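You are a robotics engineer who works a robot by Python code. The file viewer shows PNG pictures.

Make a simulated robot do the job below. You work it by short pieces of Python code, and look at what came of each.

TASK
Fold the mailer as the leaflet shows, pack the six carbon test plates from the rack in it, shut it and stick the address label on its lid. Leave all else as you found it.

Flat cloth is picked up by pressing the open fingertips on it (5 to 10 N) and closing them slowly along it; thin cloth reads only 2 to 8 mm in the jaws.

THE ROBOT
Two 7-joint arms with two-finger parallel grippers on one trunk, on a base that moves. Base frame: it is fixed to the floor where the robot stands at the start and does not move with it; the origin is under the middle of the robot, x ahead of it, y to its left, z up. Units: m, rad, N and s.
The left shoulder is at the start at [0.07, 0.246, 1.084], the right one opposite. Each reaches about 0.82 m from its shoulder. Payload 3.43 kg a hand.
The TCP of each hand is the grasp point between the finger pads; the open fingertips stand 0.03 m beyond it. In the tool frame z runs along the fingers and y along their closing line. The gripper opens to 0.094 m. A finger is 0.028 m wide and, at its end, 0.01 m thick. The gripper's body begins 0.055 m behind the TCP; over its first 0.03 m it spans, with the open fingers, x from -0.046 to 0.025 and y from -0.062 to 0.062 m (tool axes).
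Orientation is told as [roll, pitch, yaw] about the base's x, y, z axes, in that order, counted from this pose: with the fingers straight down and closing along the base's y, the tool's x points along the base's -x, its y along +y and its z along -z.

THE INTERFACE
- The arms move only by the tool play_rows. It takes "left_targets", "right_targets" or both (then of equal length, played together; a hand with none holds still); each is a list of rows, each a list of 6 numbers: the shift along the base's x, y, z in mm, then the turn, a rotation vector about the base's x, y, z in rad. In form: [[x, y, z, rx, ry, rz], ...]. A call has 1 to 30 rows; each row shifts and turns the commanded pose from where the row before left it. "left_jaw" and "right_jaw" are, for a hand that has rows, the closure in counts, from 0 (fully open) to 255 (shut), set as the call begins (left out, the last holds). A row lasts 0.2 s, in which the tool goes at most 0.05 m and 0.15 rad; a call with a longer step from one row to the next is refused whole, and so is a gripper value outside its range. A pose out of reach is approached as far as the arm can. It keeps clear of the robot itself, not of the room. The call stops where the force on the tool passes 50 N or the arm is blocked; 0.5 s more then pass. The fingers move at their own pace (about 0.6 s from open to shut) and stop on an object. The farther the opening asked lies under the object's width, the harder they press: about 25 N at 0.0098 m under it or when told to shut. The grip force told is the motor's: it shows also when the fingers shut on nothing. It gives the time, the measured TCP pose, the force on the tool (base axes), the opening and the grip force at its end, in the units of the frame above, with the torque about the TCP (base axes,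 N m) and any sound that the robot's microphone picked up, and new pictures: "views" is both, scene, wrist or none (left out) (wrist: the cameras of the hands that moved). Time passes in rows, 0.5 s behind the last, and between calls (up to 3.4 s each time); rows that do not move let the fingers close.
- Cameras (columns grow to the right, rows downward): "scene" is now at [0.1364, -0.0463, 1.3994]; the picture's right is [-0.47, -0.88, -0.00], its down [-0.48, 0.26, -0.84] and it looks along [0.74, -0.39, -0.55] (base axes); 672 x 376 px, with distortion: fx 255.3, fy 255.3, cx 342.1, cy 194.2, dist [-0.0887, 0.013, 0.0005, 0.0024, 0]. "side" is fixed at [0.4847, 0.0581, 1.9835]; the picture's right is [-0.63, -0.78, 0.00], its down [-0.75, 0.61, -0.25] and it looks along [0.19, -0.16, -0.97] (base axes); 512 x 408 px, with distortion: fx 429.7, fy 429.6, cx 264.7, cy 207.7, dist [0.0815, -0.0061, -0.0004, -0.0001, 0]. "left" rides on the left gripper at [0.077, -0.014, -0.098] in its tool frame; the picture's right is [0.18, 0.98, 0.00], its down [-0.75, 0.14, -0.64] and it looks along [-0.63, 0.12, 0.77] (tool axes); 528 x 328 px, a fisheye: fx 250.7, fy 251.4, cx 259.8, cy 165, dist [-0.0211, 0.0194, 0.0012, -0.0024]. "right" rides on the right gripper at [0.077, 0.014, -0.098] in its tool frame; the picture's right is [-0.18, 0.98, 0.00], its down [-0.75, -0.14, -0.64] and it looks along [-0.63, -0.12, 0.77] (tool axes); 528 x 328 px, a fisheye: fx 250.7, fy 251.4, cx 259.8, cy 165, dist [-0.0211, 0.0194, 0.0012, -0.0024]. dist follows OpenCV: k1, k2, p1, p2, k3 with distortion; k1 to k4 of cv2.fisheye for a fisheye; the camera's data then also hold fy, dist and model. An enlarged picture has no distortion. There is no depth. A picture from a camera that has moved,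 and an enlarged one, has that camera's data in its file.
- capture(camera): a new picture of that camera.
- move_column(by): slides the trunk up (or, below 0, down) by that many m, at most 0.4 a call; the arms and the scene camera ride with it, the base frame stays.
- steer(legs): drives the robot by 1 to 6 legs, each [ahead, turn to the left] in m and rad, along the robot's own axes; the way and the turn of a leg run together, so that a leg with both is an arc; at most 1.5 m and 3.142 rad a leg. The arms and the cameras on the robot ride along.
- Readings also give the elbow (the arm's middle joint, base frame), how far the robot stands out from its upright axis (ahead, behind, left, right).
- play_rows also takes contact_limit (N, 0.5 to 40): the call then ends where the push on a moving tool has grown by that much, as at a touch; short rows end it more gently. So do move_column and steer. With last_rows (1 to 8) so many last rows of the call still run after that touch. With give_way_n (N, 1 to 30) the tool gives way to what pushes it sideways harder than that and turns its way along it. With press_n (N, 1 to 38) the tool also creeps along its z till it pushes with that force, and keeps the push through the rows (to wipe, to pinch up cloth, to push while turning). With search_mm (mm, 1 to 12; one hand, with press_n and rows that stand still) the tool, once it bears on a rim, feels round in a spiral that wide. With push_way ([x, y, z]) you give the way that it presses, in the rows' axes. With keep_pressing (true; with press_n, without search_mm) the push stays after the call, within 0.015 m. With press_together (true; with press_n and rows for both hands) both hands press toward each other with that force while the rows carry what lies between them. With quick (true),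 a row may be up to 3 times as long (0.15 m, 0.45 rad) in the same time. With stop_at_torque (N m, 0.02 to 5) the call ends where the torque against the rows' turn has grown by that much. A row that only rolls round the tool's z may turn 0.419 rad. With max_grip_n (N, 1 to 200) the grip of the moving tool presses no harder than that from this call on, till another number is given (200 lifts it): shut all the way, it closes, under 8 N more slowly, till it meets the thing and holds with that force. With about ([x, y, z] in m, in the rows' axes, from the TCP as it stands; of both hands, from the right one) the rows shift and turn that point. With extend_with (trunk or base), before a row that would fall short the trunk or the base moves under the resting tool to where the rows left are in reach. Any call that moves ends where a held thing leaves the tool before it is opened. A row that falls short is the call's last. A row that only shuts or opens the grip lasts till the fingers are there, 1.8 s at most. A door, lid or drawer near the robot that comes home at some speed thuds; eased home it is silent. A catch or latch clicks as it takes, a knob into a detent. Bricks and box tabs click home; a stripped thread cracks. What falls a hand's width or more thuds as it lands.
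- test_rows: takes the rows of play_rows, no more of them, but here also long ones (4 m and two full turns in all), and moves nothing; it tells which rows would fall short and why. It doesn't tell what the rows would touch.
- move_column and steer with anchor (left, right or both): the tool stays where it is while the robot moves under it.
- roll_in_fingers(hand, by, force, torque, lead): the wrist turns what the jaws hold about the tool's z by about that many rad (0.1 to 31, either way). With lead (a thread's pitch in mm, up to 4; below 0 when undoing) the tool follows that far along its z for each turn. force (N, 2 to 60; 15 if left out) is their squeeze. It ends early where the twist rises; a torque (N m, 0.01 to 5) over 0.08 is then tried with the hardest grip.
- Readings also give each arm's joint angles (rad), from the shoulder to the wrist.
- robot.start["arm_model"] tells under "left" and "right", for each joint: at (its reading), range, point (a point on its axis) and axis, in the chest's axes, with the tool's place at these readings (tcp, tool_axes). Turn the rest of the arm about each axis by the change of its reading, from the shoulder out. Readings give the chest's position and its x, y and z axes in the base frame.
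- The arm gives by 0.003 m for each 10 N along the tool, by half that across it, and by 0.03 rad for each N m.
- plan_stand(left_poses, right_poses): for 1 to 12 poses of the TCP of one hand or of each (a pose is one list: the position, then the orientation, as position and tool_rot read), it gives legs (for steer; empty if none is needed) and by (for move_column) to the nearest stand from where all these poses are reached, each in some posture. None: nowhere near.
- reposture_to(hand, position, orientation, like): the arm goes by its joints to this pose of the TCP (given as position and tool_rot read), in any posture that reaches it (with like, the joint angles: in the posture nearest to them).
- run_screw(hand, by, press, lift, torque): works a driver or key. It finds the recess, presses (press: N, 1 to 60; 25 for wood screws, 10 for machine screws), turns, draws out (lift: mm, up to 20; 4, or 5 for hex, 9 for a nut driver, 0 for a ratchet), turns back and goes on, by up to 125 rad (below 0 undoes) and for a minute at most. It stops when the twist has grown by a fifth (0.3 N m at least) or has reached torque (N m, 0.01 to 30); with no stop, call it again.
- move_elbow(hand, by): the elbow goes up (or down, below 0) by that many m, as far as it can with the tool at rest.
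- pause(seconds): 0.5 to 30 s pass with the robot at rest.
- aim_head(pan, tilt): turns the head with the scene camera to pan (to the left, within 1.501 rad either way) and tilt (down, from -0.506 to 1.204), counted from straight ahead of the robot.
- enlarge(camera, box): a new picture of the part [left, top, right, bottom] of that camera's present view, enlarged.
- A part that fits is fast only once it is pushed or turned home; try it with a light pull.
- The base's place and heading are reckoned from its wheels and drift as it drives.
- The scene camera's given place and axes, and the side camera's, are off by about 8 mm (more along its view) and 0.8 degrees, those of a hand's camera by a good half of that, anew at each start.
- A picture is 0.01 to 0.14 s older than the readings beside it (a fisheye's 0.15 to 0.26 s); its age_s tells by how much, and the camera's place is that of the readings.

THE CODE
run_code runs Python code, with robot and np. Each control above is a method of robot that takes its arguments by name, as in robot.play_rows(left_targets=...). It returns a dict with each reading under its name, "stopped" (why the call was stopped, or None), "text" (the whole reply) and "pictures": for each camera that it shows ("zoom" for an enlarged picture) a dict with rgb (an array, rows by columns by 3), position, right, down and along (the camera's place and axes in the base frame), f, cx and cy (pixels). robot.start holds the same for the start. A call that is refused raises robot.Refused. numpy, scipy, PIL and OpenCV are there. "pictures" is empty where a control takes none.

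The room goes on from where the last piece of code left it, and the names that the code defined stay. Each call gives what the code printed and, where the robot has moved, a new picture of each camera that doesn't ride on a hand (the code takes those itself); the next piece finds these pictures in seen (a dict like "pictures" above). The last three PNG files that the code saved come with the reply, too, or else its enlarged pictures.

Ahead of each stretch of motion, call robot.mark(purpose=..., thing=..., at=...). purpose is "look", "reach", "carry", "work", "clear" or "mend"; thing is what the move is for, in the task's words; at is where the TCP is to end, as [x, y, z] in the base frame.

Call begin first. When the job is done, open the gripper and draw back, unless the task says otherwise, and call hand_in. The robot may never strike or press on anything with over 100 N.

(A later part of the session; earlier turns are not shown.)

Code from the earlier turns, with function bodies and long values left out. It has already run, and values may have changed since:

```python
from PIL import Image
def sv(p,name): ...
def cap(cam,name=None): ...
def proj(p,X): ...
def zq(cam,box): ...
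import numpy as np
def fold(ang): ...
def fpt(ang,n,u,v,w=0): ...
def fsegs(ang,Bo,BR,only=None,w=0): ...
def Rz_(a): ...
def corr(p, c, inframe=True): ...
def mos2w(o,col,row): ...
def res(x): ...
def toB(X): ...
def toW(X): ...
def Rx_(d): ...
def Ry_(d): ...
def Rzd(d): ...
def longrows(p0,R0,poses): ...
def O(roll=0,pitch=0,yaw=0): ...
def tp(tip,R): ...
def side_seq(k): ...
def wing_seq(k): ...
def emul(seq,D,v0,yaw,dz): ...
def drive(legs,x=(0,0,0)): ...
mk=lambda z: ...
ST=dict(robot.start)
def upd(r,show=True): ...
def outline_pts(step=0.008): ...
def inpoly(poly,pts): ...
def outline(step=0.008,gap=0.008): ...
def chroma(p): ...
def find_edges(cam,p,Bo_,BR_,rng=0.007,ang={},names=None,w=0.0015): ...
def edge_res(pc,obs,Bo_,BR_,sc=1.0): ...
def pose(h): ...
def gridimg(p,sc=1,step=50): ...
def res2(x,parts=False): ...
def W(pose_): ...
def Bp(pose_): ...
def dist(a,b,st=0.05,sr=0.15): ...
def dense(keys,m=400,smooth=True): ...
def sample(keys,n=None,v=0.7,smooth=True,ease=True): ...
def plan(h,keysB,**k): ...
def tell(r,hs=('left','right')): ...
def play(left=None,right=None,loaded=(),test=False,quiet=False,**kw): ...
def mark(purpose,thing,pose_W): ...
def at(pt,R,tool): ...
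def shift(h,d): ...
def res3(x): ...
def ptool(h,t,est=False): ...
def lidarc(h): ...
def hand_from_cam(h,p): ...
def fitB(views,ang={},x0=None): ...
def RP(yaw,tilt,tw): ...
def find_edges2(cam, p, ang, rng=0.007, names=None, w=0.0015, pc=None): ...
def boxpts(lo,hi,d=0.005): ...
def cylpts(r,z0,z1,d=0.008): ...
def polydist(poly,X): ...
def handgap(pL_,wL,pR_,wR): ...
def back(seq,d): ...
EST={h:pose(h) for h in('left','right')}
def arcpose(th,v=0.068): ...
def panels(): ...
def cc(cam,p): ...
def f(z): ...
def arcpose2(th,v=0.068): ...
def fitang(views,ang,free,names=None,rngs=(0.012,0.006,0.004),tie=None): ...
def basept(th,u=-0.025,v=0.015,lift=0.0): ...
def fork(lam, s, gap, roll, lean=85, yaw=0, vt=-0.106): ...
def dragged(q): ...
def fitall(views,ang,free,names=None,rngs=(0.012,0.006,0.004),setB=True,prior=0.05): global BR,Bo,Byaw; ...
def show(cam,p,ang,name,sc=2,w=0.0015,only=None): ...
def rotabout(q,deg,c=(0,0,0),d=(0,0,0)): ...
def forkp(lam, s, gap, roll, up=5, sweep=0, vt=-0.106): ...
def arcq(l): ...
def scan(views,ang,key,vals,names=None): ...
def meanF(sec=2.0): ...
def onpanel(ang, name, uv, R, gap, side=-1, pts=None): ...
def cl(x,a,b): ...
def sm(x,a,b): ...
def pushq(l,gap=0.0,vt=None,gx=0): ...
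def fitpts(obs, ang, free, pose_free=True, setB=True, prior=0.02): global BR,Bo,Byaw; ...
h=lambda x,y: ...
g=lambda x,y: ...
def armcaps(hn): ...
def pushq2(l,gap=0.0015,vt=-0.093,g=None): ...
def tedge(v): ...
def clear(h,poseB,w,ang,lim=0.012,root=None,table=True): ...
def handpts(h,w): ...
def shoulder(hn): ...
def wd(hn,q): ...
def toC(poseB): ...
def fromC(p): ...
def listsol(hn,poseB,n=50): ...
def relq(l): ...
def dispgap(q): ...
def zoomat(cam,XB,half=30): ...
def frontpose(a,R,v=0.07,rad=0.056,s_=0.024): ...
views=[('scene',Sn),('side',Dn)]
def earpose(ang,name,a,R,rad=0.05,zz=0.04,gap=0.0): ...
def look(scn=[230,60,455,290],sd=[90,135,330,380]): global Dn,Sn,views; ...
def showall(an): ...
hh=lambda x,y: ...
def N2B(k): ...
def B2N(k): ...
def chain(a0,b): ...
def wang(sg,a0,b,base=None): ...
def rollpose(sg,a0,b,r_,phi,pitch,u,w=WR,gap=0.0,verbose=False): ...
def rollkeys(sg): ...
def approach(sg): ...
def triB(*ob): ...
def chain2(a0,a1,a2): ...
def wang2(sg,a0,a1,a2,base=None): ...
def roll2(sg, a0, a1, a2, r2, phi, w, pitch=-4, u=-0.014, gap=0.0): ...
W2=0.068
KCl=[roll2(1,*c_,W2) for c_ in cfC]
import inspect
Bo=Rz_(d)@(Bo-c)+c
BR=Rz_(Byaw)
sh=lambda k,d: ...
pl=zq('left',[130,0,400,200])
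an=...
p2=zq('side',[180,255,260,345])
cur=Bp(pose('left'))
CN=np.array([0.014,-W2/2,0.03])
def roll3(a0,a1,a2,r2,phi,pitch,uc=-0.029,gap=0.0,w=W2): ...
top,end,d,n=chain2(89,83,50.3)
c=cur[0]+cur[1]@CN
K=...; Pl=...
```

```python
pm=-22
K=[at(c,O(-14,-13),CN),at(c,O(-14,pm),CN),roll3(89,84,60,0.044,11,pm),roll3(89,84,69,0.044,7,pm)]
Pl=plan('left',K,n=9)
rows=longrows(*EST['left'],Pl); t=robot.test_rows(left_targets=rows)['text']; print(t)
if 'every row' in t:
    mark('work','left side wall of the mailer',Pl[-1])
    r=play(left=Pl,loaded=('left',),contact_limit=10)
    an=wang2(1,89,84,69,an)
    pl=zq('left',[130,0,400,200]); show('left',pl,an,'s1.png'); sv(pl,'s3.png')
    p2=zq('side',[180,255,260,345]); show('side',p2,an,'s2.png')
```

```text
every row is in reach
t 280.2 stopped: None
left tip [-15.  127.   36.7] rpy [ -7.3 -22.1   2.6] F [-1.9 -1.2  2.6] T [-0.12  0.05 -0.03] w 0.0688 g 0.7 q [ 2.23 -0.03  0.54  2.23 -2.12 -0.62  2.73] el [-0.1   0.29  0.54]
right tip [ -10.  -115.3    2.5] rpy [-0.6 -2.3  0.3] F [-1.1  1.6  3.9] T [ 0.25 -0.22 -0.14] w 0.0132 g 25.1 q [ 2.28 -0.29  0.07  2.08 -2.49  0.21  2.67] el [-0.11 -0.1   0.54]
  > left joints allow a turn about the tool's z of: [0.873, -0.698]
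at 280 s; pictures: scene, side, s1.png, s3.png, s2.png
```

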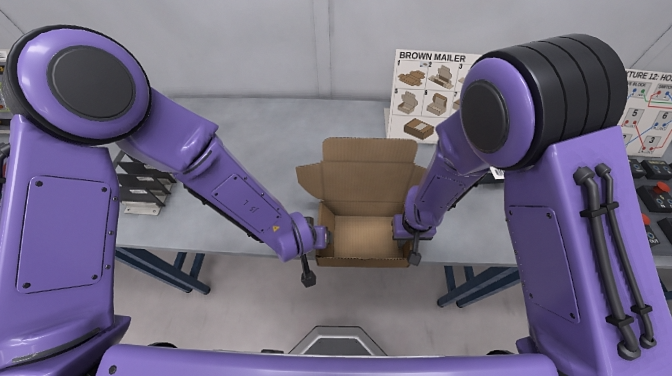

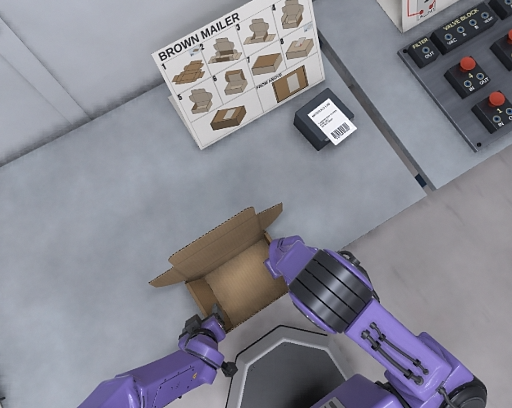

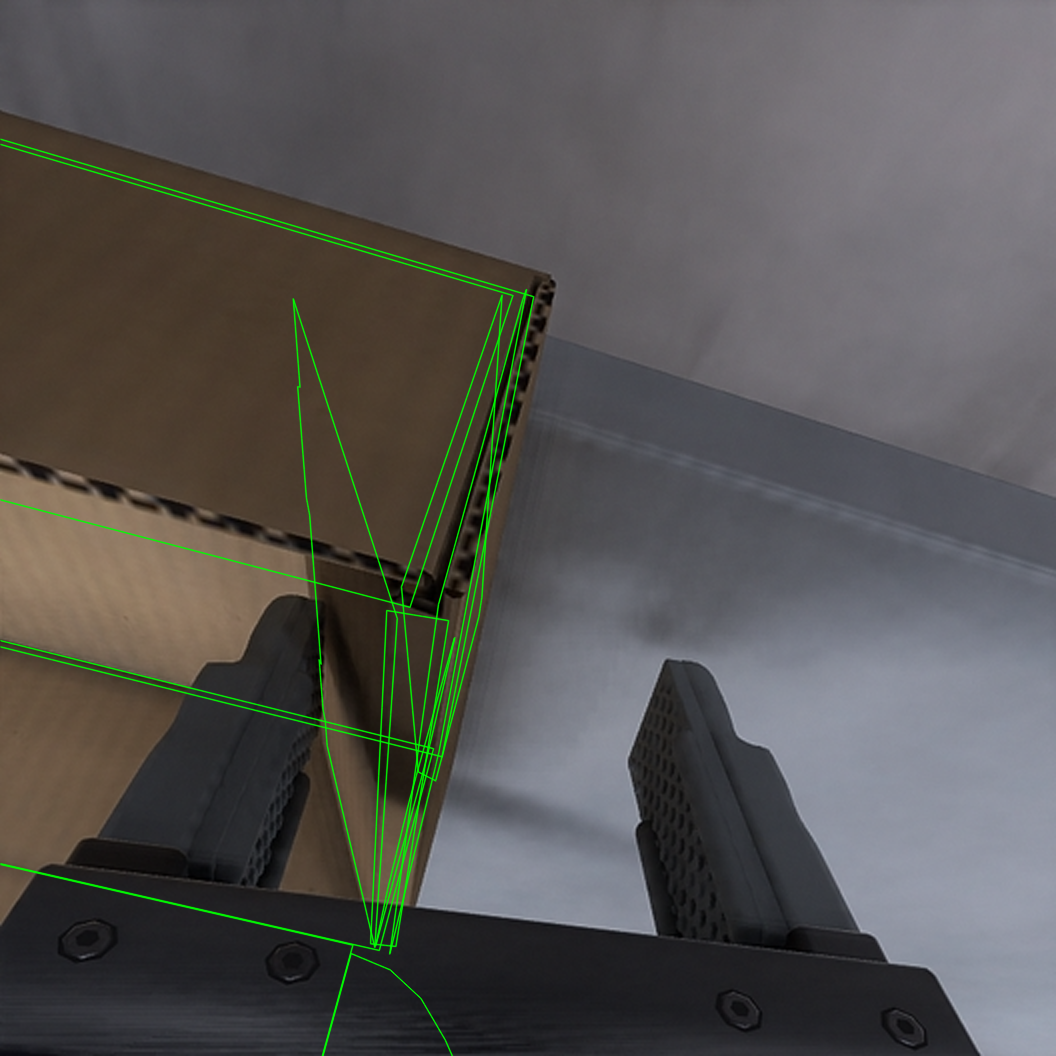

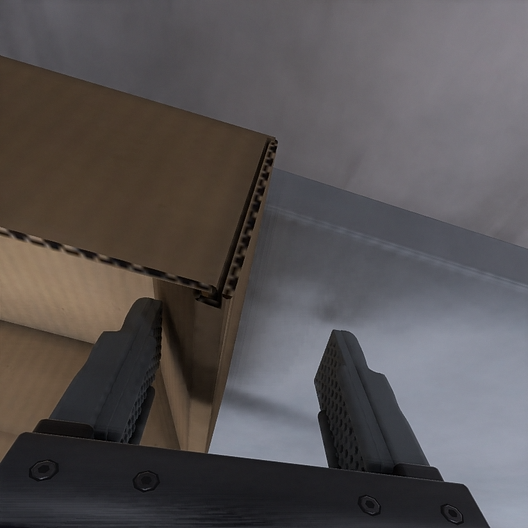

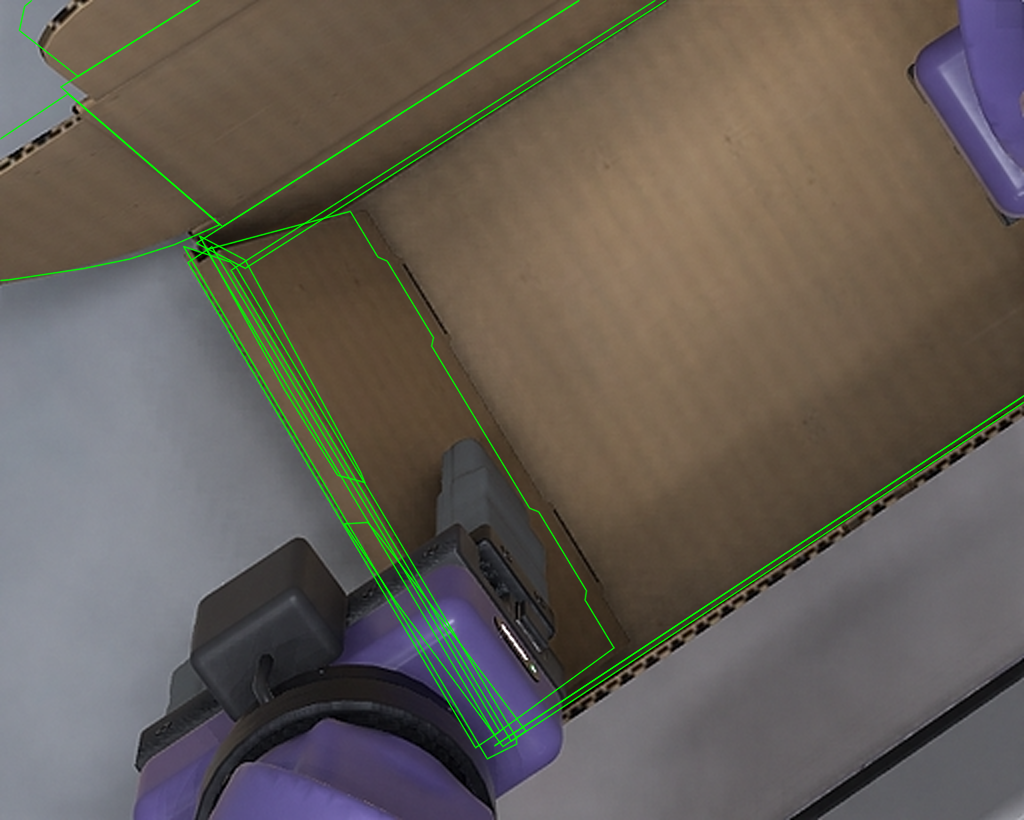

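```python
for c_ in [(89,84,69),(88.5,82,83),(88,72,103),(89,70,109),(89,90,91)]:
    a_=wang2(1,*c_,an); print(c_,(fpt(a_,'inL',0.04,0.2715,0)*1000).round(1),(fpt(a_,'inL',0.0,0.1987+0.044,-0.0015)*1000).round(1),(fpt(a_,'inL',0.0,0.1987,-0.0015)*1000).round(1))
K=[roll3(88.5,82,83,0.044,2,pm),roll3(88,72,103,0.044,-1,pm),at((-0.029,0.1115,0.031),O(2.0,pm,0),CN)]
for k in K: print((k[0]+k[1]@CN).round(4))
Pl=plan('left',K,n=8)
rows=longrows(*EST['left'],Pl); t=robot.test_rows(left_targets=rows)['text']; print(t)
if 'every row' in t:
    mark('work','left side wall of the mailer',Pl[-1])
    r=play(left=Pl,loaded=('left',),contact_limit=12)
    cur=Bp(pose('left')); print(cur[0]+cur[1]@CN)
    an=wang2(1,88,72,105,an)
    pl=zq('left',[130,0,400,200]); sv(pl,'s1.png')
    p2=zq('side',[180,255,260,345]); show('side',p2,an,'s2.png')
    p3=zq('scene',[305,190,365,275]); sv(p3,'s3.png')
```

```text
(89, 84, 69) [40.  77.8  9.4] [ 0.  90.  35.5] [  0.  110.7  74.4]
(88.5, 82, 83) [40.  92.   4.2] [ 0.  98.8 32.2] [  0.  111.3  74.4]
(88, 72, 103) [ 40.  104.8   3. ] [  0.  106.8  31.8] [  0.  112.2  75.5]
(89, 70, 109) [ 40.  109.9   2.7] [  0.  109.4  31.5] [  0.  111.   75.5]
(89, 90, 91) [ 40.  112.    0.1] [  0.  110.5  28.9] [  0.  110.5  72.9]
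[-0.029   0.0988  0.0323]
[-0.029   0.1068  0.0319]
[-0.029   0.1115  0.031 ]
every row is in reach
t 282.4 stopped: stopped in row 8 (left hand): the force on the tool changed by as much as was asked; the commanded pose now lies on the row's line, as far along as the tool got
left tip [-15.  137.   38.9] rpy [ -0.4 -22.5  -0.1] F [-0.2 -2.4 -0.5] T [-0.06 -0.05  0.  ] w 0.0692 g 0.9 q [ 2.27 -0.09  0.56  2.22 -1.91 -0.66  2.58] el [-0.11  0.27  0.55]
right tip [ -11.1 -111.3    3.7] rpy [-0.1 -2.4  0.2] F [0.4 2.9 0.7] T [ 0.07 -0.05 -0.05] w 0.0132 g 25.6 q [ 2.29 -0.28  0.08  2.09 -2.48  0.21  2.66] el [-0.12 -0.1   0.54]
  > left joints allow a turn about the tool's z of: [0.698, -0.524]
  > stopped in row 8 (left hand): the force on the tool changed by as much as was asked; the commanded pose now lies on the row's line, as far along as the tool got
[-0.0281  0.1031  0.0337]
at 282 s; pictures: scene, side, s1.png, s2.png, s3.png
```

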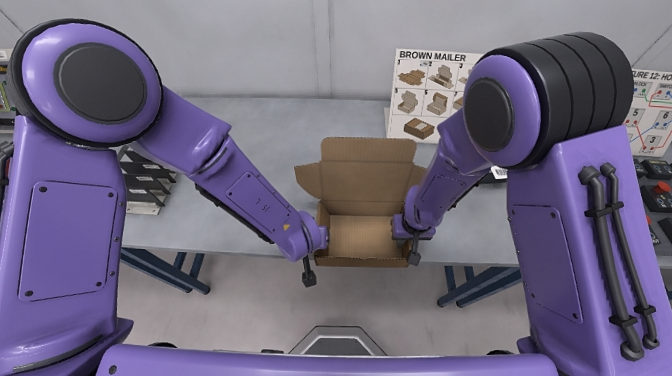

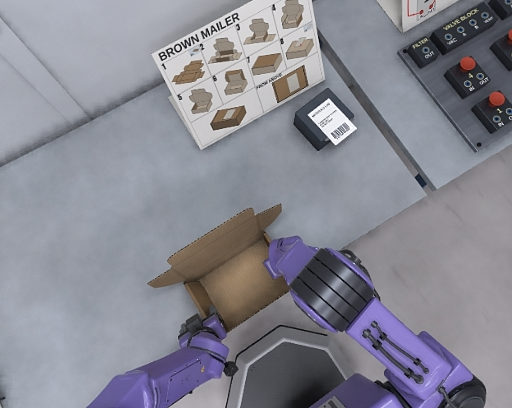

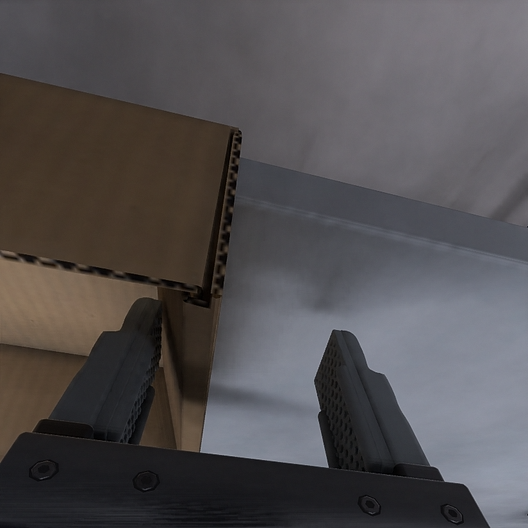

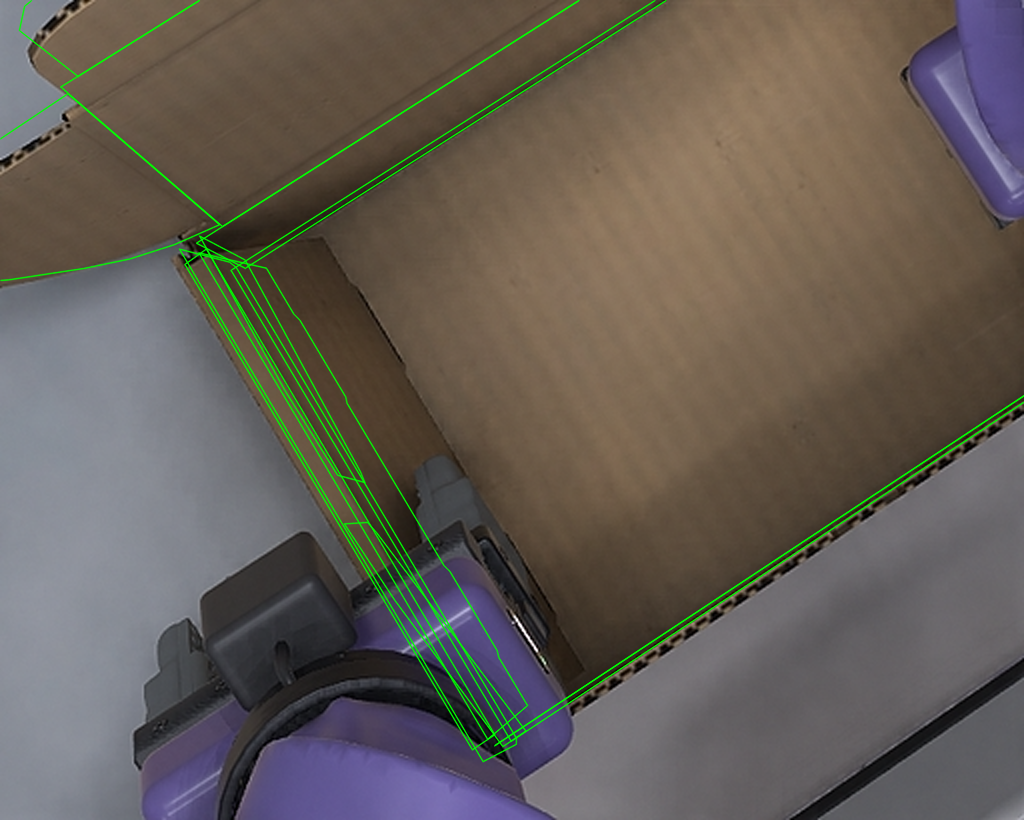

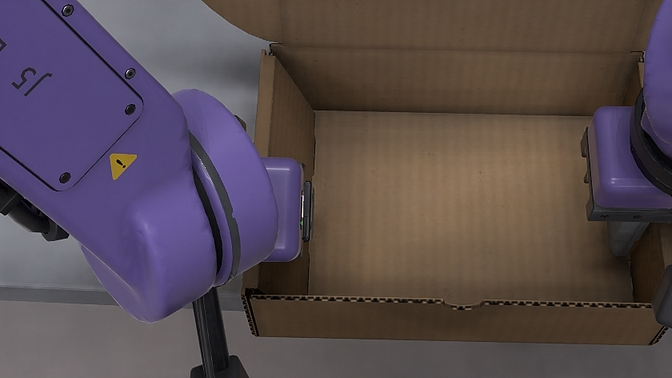

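```python
EST['right']=pose('right')
K1=[at((-0.029,0.0995,0.026),O(0.5,pm,0),CN),at((-0.029,0.0955,0.016),O(1.5,pm,0),CN)]
K2=[at((-0.029,0.105,0.0165),O(2.2,pm,0),CN),at((-0.029,0.120,0.017),O(2.5,pm,0),CN)]
P1=plan('left',K1,n=4); P2=sample([W(k) for k in [K1[-1]]+K2],n=6)
print(clear('left',K1[-1],W2,wang2(1,88.5,82,80,an),lim=0.015),clear('left',K2[-1],W2,wang2(1,89,80,100,an),lim=0.015))
t=robot.test_rows(left_targets=longrows(*EST['left'],P1+P2))['text']; print(t)
if 'every row' in t:
    mark('work','left side wall of the mailer',P2[-1])
    r=play(left=P1+P2,loaded=('left',),contact_limit=28)
    cur=Bp(pose('left')); print(cur[0]+cur[1]@CN)
    an=wang2(1,89,88,92,an)
    pl=zq('left',[130,0,400,200]); sv(pl,'s1.png')
    p2=zq('side',[180,255,260,345]); sv(p2,'s2.png')
    p3=zq('scene',[305,190,365,275]); sv(p3,'s3.png')
```

```text
{'f-:base': 14.2, 'f-:inL': -1.5} {'f-:feL': -1.4, 'f-:beL': 6.8, 'f-:outL': -1.5, 'f-:stripL': -1.5, 'f-:inL': -1.5}
every row is in reach
t 285.1 stopped: None
left tip [-16.6 147.9  23.8] rpy [  1.4 -21.9  -0.7] F [  0.6 -13.5   4.4] T [-0.58 -0.04  0.05] w 0.0717 g 6.3 q [ 2.2  -0.07  0.54  2.2  -1.92 -0.71  2.57] el [-0.1   0.28  0.53]
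right tip [ -10.7 -107.3    4.1] rpy [-0.1 -2.4  0.1] F [-0.2 14.2  0.1] T [ 0.02  0.08 -0.14] w 0.0132 g 25.1 q [ 2.29 -0.3   0.08  2.08 -2.48  0.21  2.67] el [-0.12 -0.09  0.54]
  > left joints allow a turn about the tool's z of: [1.047, -0.524]
[-0.0297  0.114   0.0178]
at 285 s; pictures: scene, side, s1.png, s2.png, s3.png
```

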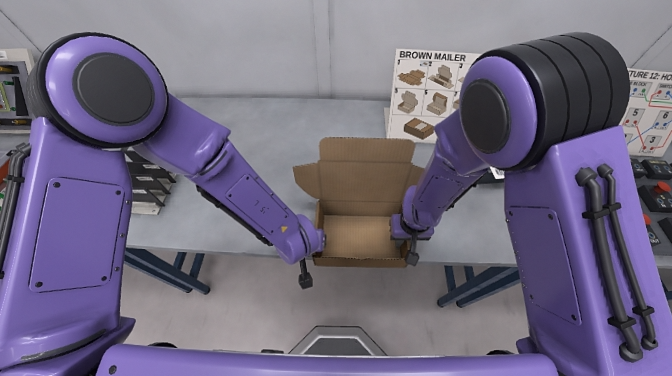

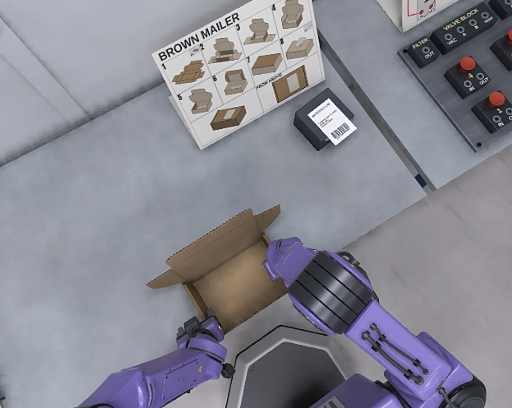

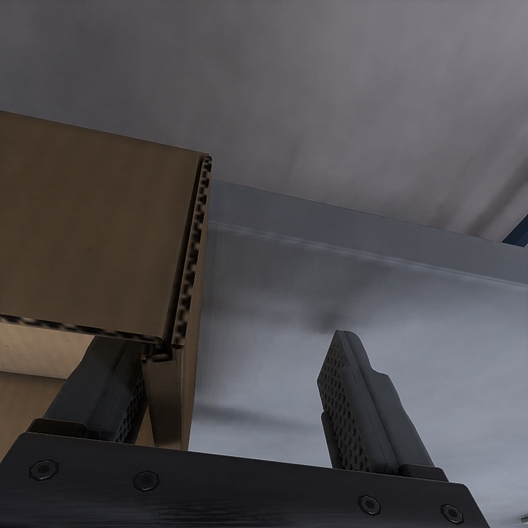

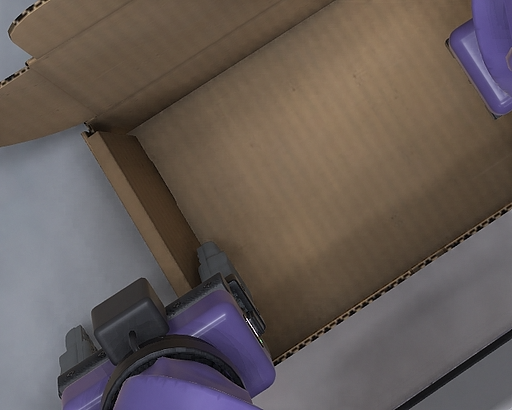

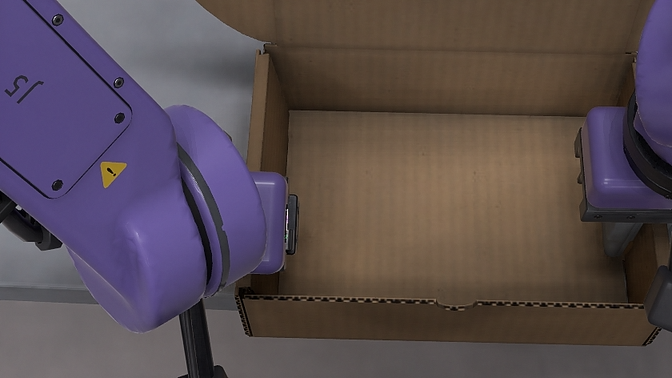

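```python
K=[at((-0.029,0.131,0.0175),O(3.0,pm,0),CN)]
Pl=plan('left',K,n=4)
t=robot.test_rows(left_targets=longrows(*EST['left'],Pl))['text']; print(t)
if 'every row' in t:
    mark('work','left side wall of the mailer',Pl[-1])
    r=play(left=Pl,loaded=('left',),contact_limit=14)
    cur=Bp(pose('left')); print(cur[0]+cur[1]@CN)
    pl=zq('left',[130,0,400,200]); sv(pl,'s1.png')
    p2=zq('side',[170,255,250,345]); sv(p2,'s2.png')
    p3=zq('scene',[305,190,365,275]); sv(p3,'s3.png')
```

```text
every row is in reach
t 286.5 stopped: stopped in row 4 (left hand): the force on the tool changed by as much as was asked; the commanded pose now lies on the row's line, as far along as the tool got
left tip [-15.3 153.5  23.9] rpy [  2.6 -21.8  -1.1] F [ 0.6 -2.9  0.5] T [-0.04  0.01  0.05] w 0.0694 g 1.2 q [ 2.22 -0.08  0.53  2.2  -1.89 -0.71  2.55] el [-0.1   0.28  0.54]
right tip [ -11.4 -104.8    3.1] rpy [-0.1 -2.5 -0.1] F [-1.   4.1 -0.5] T [-0.   -0.1  -0.03] w 0.0132 g 25.2 q [ 2.29 -0.3   0.09  2.08 -2.47  0.21  2.67] el [-0.12 -0.09  0.54]
  > left joints allow a turn about the tool's z of: [0.873, -0.524]
  > stopped in row 4 (left hand): the force on the tool changed by as much as was asked; the commanded pose now lies on the row's line, as far along as the tool got
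[-0.0283  0.1198  0.0173]
at 286 s; pictures: scene, side, s1.png, s2.png, s3.png
```

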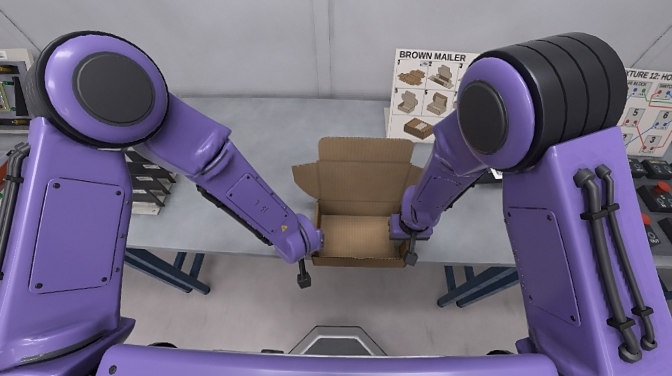

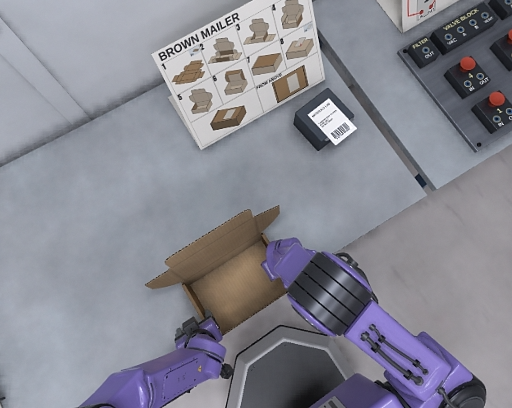

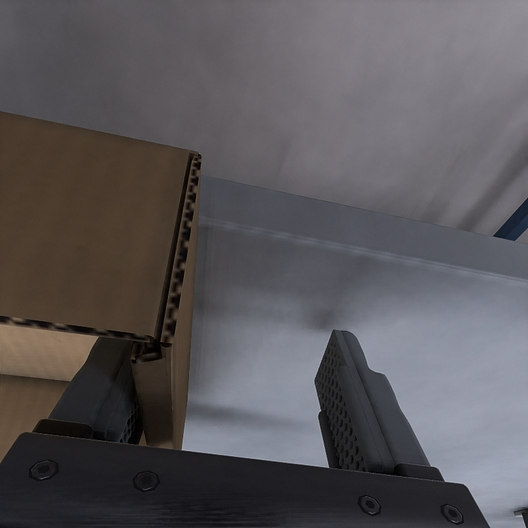

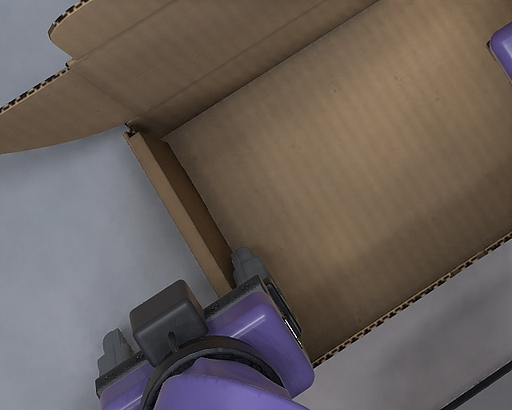

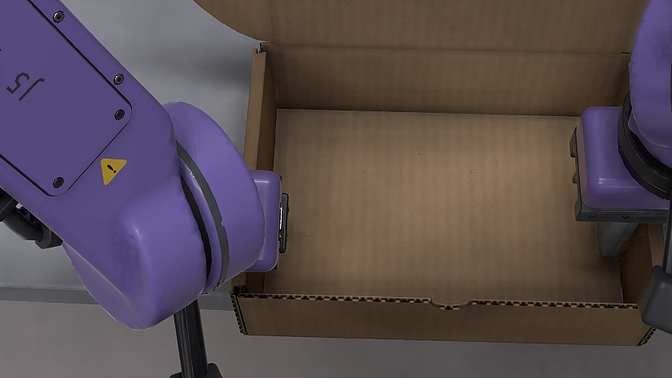

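```python
EST['right']=pose('right')
look([235,60,480,300],[110,135,350,390])
Bo=Bo+BR@[0,0.0105,0]
an=wang2(1,89,80,100,an)
an=fitall(views,an,['lid','tuck','dustL','dustR'],names=['base','tuck','dustL','dustR'],rngs=(0.008,0.005,0.004))
p2=zq('side',[180,272,222,322]); sv(p2,'s1.png'); show('side',p2,an,'s2.png')
p3=zq('scene',[318,195,342,235]); sv(p3,'s3.png')
tell(ST) if 'text' in ST else None
```

```text
moved mm [ 6.8 -0.2] deg -0.33 {'lid': -3.8, 'back': 88.5, 'beL': 88.0, 'beR': 90.0, 'tuck': 0.9, 'front': 89.0, 'feL': 84.0, 'feR': 90.0, 'dustL': -4.0, 'outL': 89.0, 'outR': 89.0, 'inL': 100.0, 'inR': 90.0, 'stripR': 91.0, 'dustR': 6.2, 'stripL': 80.0} [51, 23] med 0.19
t 286.5 stopped: stopped in row 4 (left hand): the force on the tool changed by as much as was asked; the commanded pose now lies on the row's line, as far along as the tool got
left tip [-22.9 143.1  23.9] rpy [  2.6 -21.8  -0.8] F [ 0.6 -2.9  0.5] T [-0.04  0.01  0.05] w 0.0694 g 1.2 q [ 2.22 -0.08  0.53  2.2  -1.89 -0.71  2.55] el [-0.11  0.27  0.54]
right tip [ -17.6 -115.1    3.1] rpy [-0.1 -2.5  0.2] F [-1.   4.1 -0.5] T [ 0.   -0.1  -0.03] w 0.0132 g 25.2 q [ 2.29 -0.3   0.09  2.08 -2.47  0.21  2.67] el [-0.12 -0.1   0.54]
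  > left joints allow a turn about the tool's z of: [0.873, -0.524]
  > stopped in row 4 (left hand): the force on the tool changed by as much as was asked; the commanded pose now lies on the row's line, as far along as the tool got
at 286 s; pictures: s1.png, s2.png, s3.png
```

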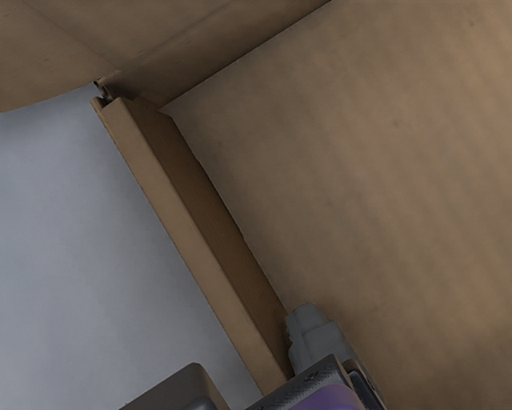

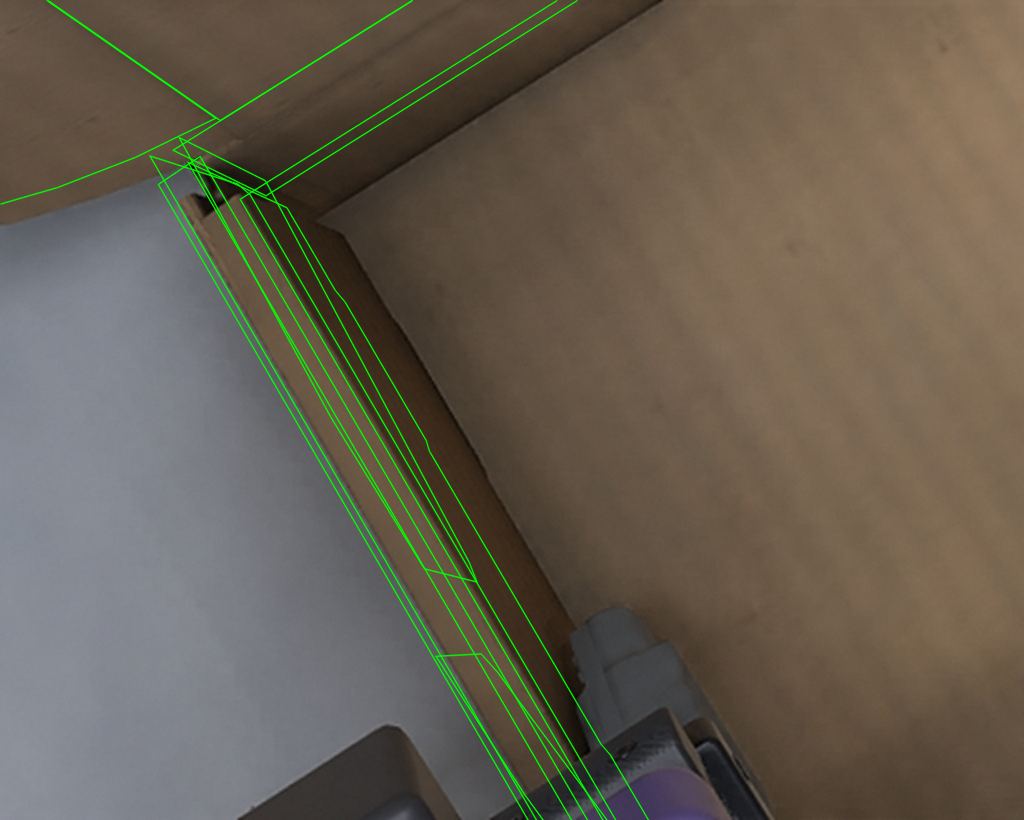

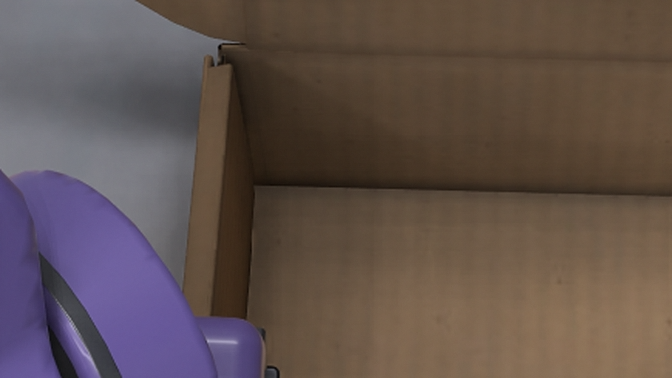

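```python
Bo=Bo+BR@[-0.0068,0,0]
cur=Bp(EST['left']); c=cur[0]+cur[1]@CN; print(c)
K=[at(c+[0,0.012,0],O(3.0,pm,0),CN)]
P1=plan('left',K,n=3)
P2=sample([W(K[0]),W(at(c+[0,0.013,-0.008],O(3.0,pm,0),CN))],n=4)
Pl=P1+P2
t=robot.test_rows(left_targets=longrows(*EST['left'],Pl))['text']; print(t)
if 'every row' in t:
    mark('work','left side wall of the mailer',Pl[-1])
    r=play(left=Pl,loaded=('left',))
    cur=Bp(pose('left')); print(cur[0]+cur[1]@CN)
    pl=zq('left',[130,0,400,200]); sv(pl,'s1.png')
    p2=zq('side',[176,272,218,322]); sv(p2,'s2.png')
    p3=zq('scene',[305,190,365,275]); sv(p3,'s3.png')
```

```text
[-0.029   0.1093  0.0173]
every row is in reach
t 288.2 stopped: None
left tip [-16.5 150.3  20.7] rpy [  2.1 -22.6  -0.6] F [  1.3 -20.   15.3] T [-0.62  0.04  0.12] w 0.073 g 9.2 q [ 2.2  -0.05  0.52  2.22 -1.95 -0.73  2.59] el [-0.1   0.27  0.53]
right tip [ -11.7 -111.8    4. ] rpy [-0.  -2.3  0.1] F [-1.3 19.3  1.5] T [-0.11  0.24 -0.15] w 0.0132 g 25.0 q [ 2.3  -0.32  0.09  2.08 -2.46  0.22  2.68] el [-0.12 -0.1   0.55]
  > left joints allow a turn about the tool's z of: [0.873, -0.524]
[-0.0293  0.1164  0.0142]
at 288 s; pictures: scene, side, s1.png, s2.png, s3.png
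```

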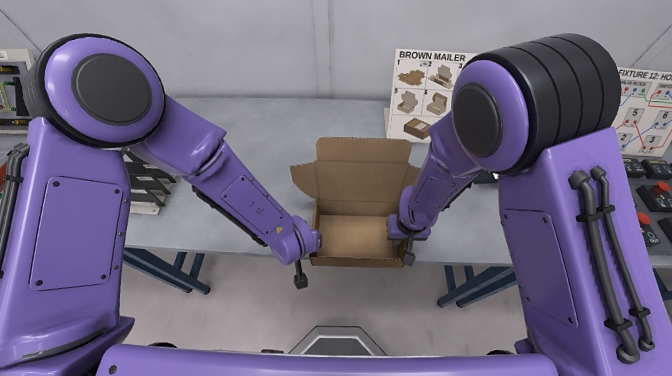

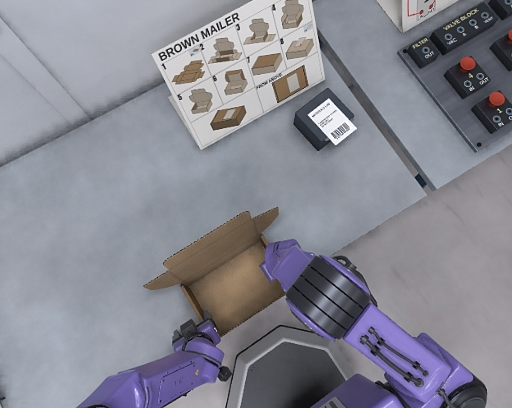

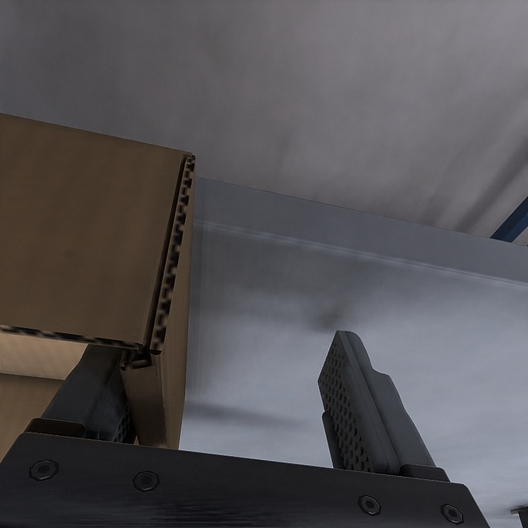

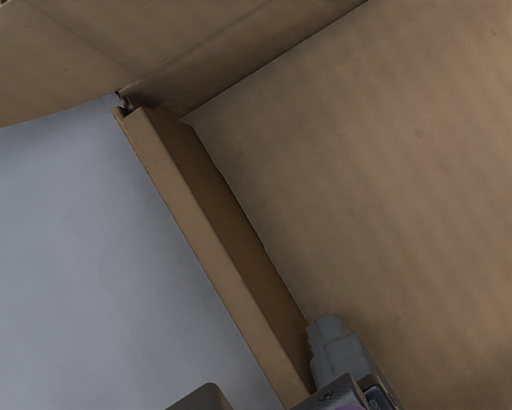

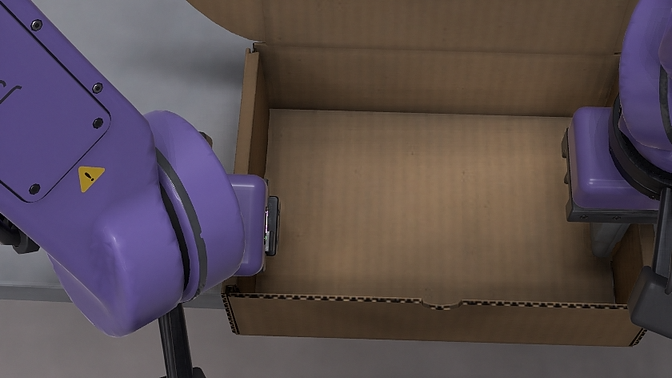

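```python
pr=cap('right'); sv(pr,'s0.png')
pc=cc('right',pr)
print(proj(pc,toW([0,0.113,0.003])) if True else '')
im=Image.fromarray(np.asarray(pr['rgb']).astype(np.uint8)).resize((1056,656)); im.save('s1.png')
pl=zq('left',[170,130,250,210]); sv(pl,'s2.png')
pl2=zq('left',[190,50,280,190]); sv(pl2,'s3.png')
```

```text
[[520.8178 111.0533]]
at 288 s; pictures: s1.png, s2.png, s3.png
```

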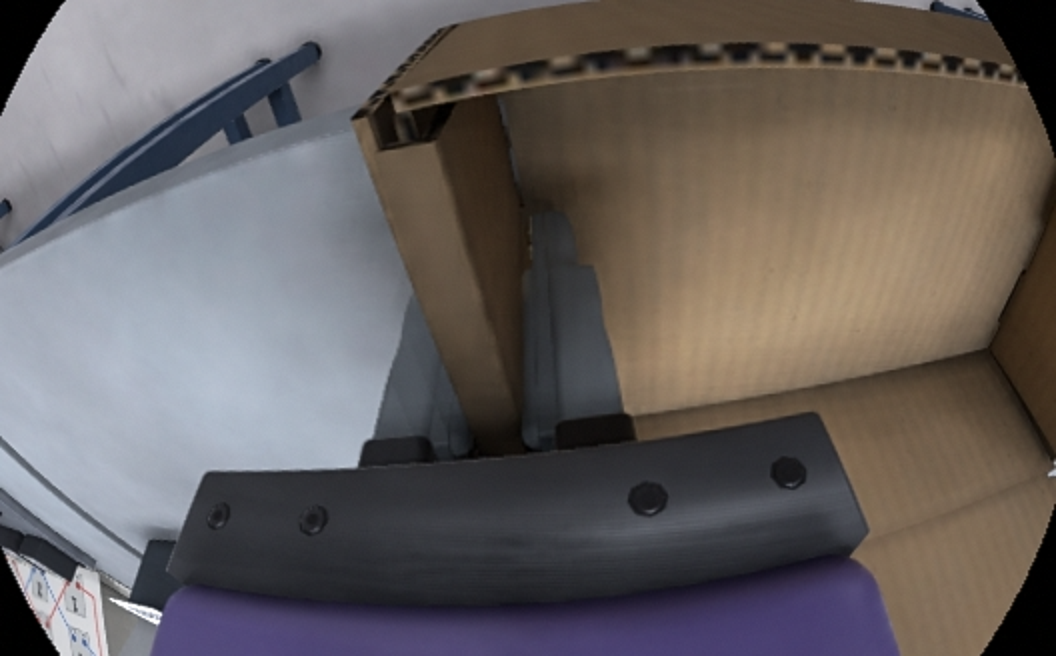

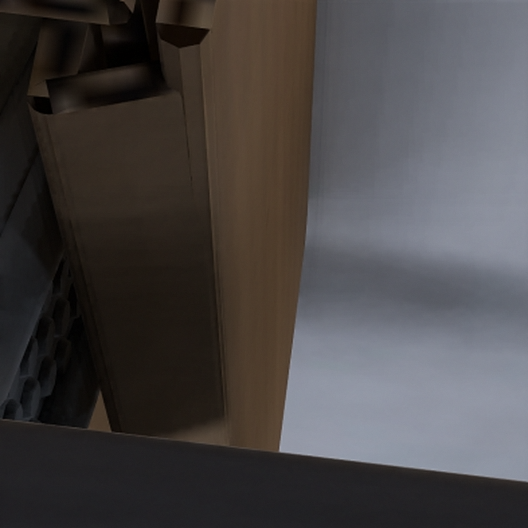

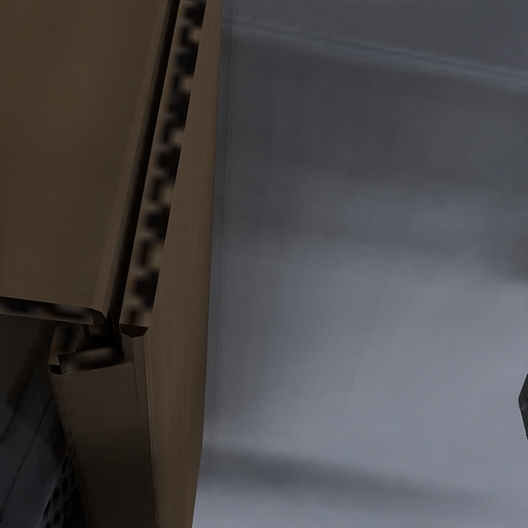

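```python
p=zq('right',[462,95,528,195]); 
def bright(p,name,g=0.6,sc=1):
    a=np.asarray(p['rgb']).astype(float)/255; im=Image.fromarray((255*a**g).astype(np.uint8)); 
    if sc!=1: im=im.resize((im.width*sc,im.height*sc),Image.BICUBIC)
    im.save(name)
bright(p,'s1.png',0.6,2)
p=zq('scene',[315,198,345,240]); bright(p,'s2.png',0.6,2)
p=zq('side',[183,277,209,310]); bright(p,'s3.png',0.6,2)
```

```text
at 288 s; pictures: s1.png, s2.png, s3.png
```

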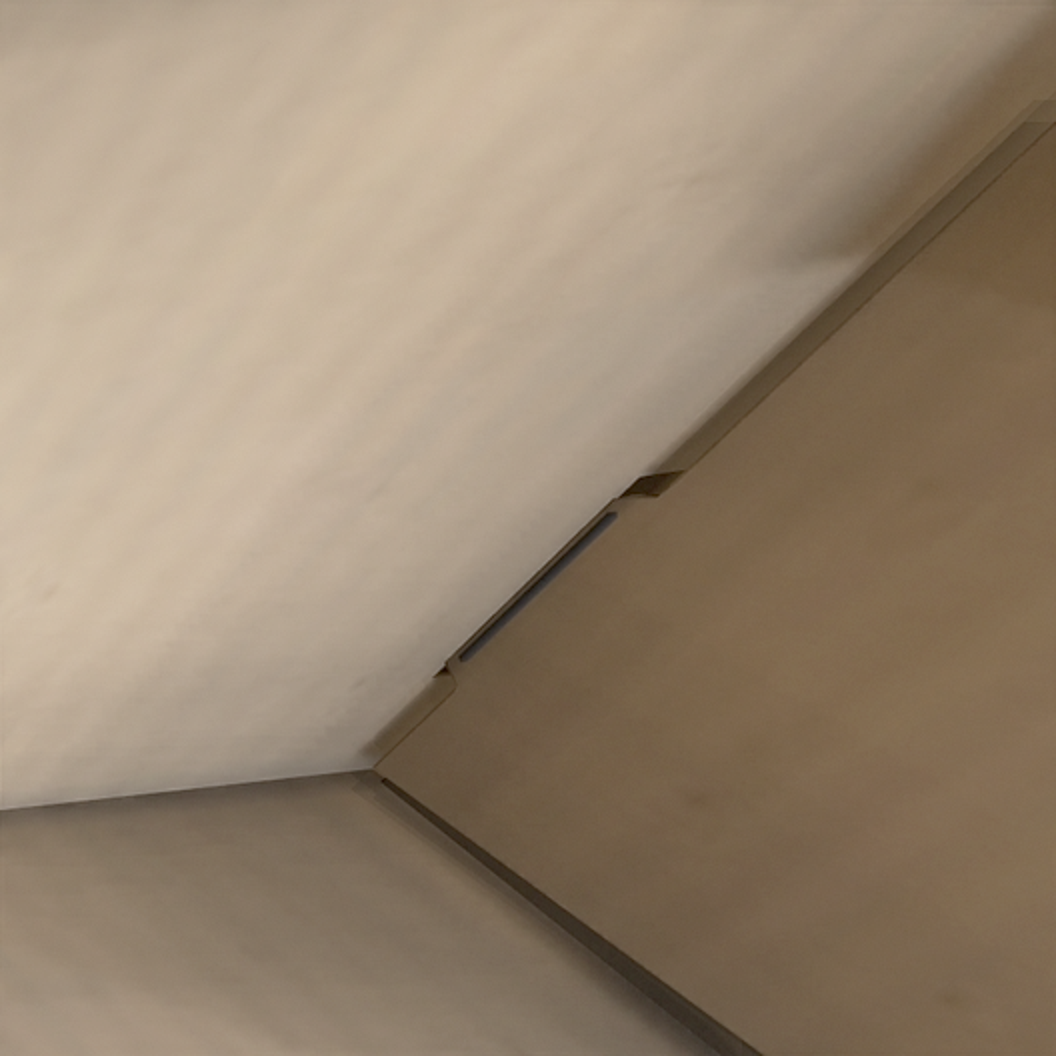

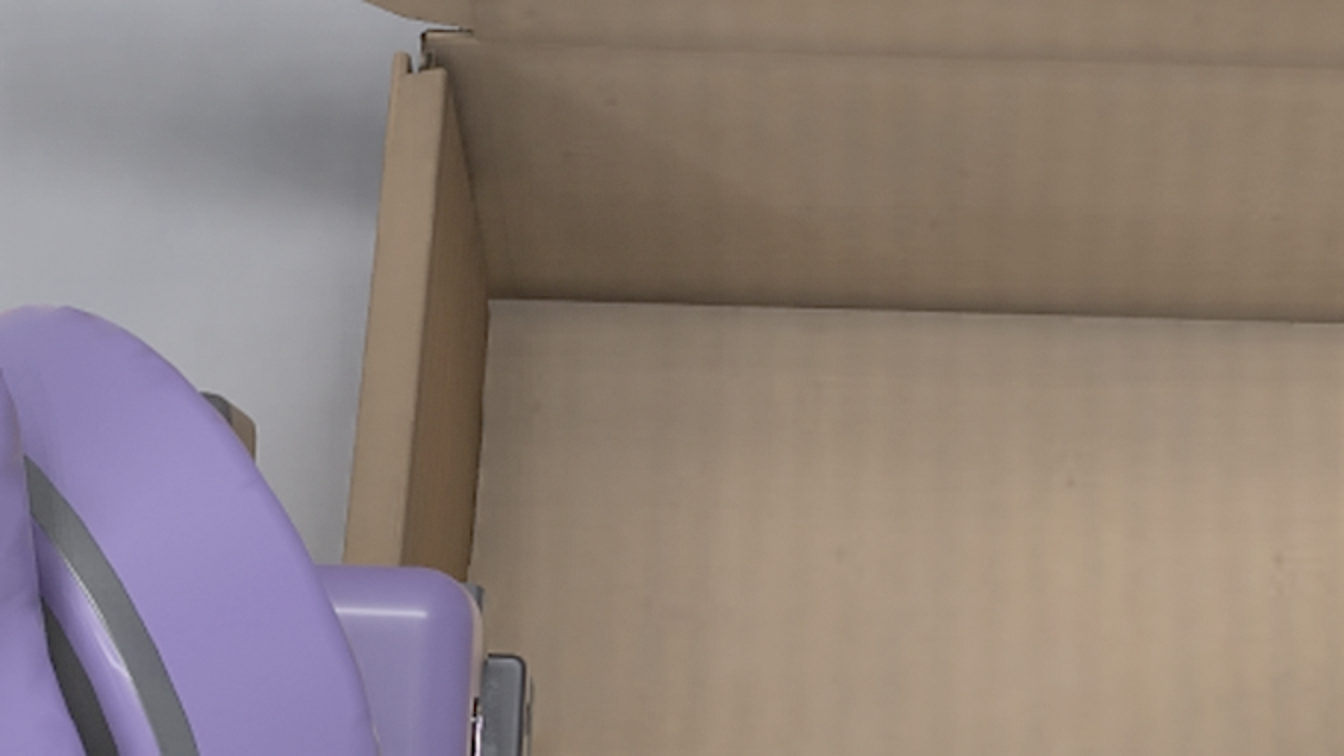

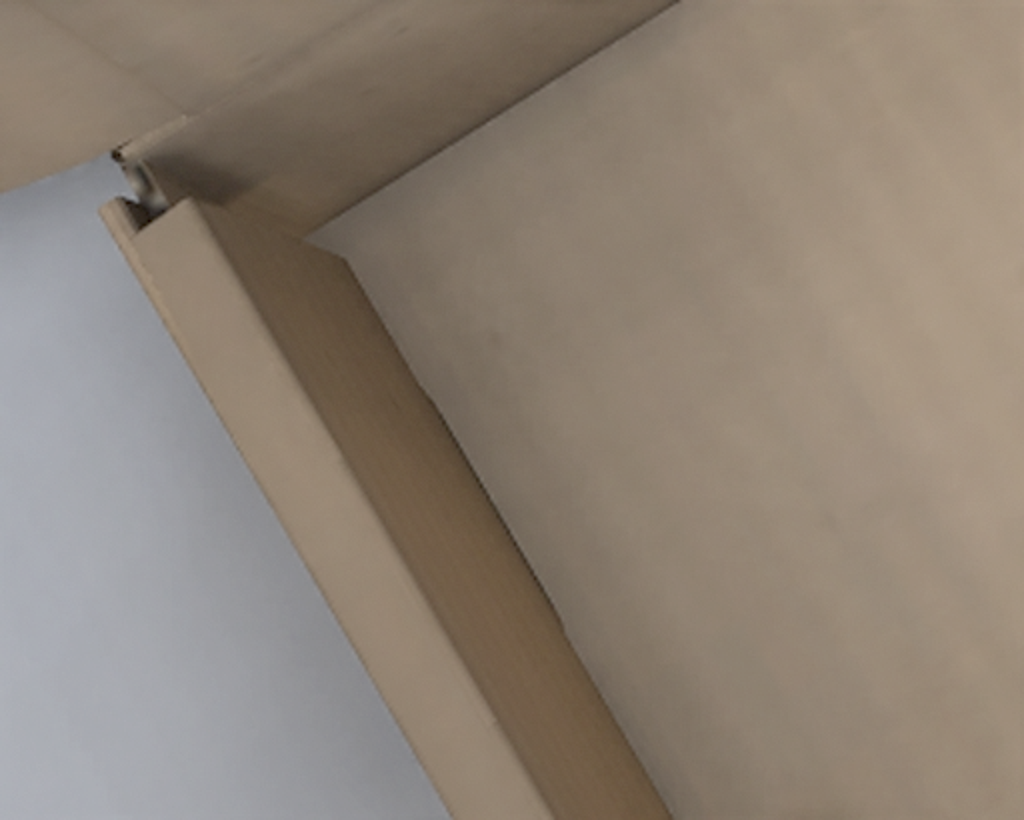

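```python
cur=Bp(EST['left']); c=cur[0]+cur[1]@CN; print(c)
Pl=plan('left',[at(c+[0,-0.0060,-0.005],O(3.0,pm,0),CN)],n=5)
t=robot.test_rows(left_targets=longrows(*EST['left'],Pl))['text']; print(t)
if 'every row' in t:
    mark('work','left side wall of the mailer',Pl[-1])
    r=play(left=Pl,loaded=('left',))
    cur=Bp(pose('left')); print(cur[0]+cur[1]@CN)
    p=zq('right',[462,95,528,195]); bright(p,'s1.png',0.6,2)
    pl=zq('left',[170,130,250,210]); bright(pl,'s2.png')
```

```text
[-0.029   0.1223  0.0093]
every row is in reach
t 289.5 stopped: None
left tip [-17.6 149.   13.1] rpy [  2.8 -22.2  -0.7] F [ -0.4 -11.2   7.7] T [-0.39  0.04  0.04] w 0.0711 g 4.9 q [ 2.18 -0.07  0.52  2.19 -1.94 -0.74  2.59] el [-0.1   0.27  0.53]
right tip [ -10.9 -110.9    3.3] rpy [ 0.  -2.3  0.2] F [-0.1 14.4  0.7] T [-0.07 -0.13 -0.1 ] w 0.0132 g 24.9 q [ 2.3  -0.32  0.09  2.08 -2.47  0.22  2.68] el [-0.12 -0.1   0.54]
  > left joints allow a turn about the tool's z of: [0.873, -0.524]
[-0.0304  0.1152  0.0062]
at 289 s; pictures: scene, side, s1.png, s2.png
```

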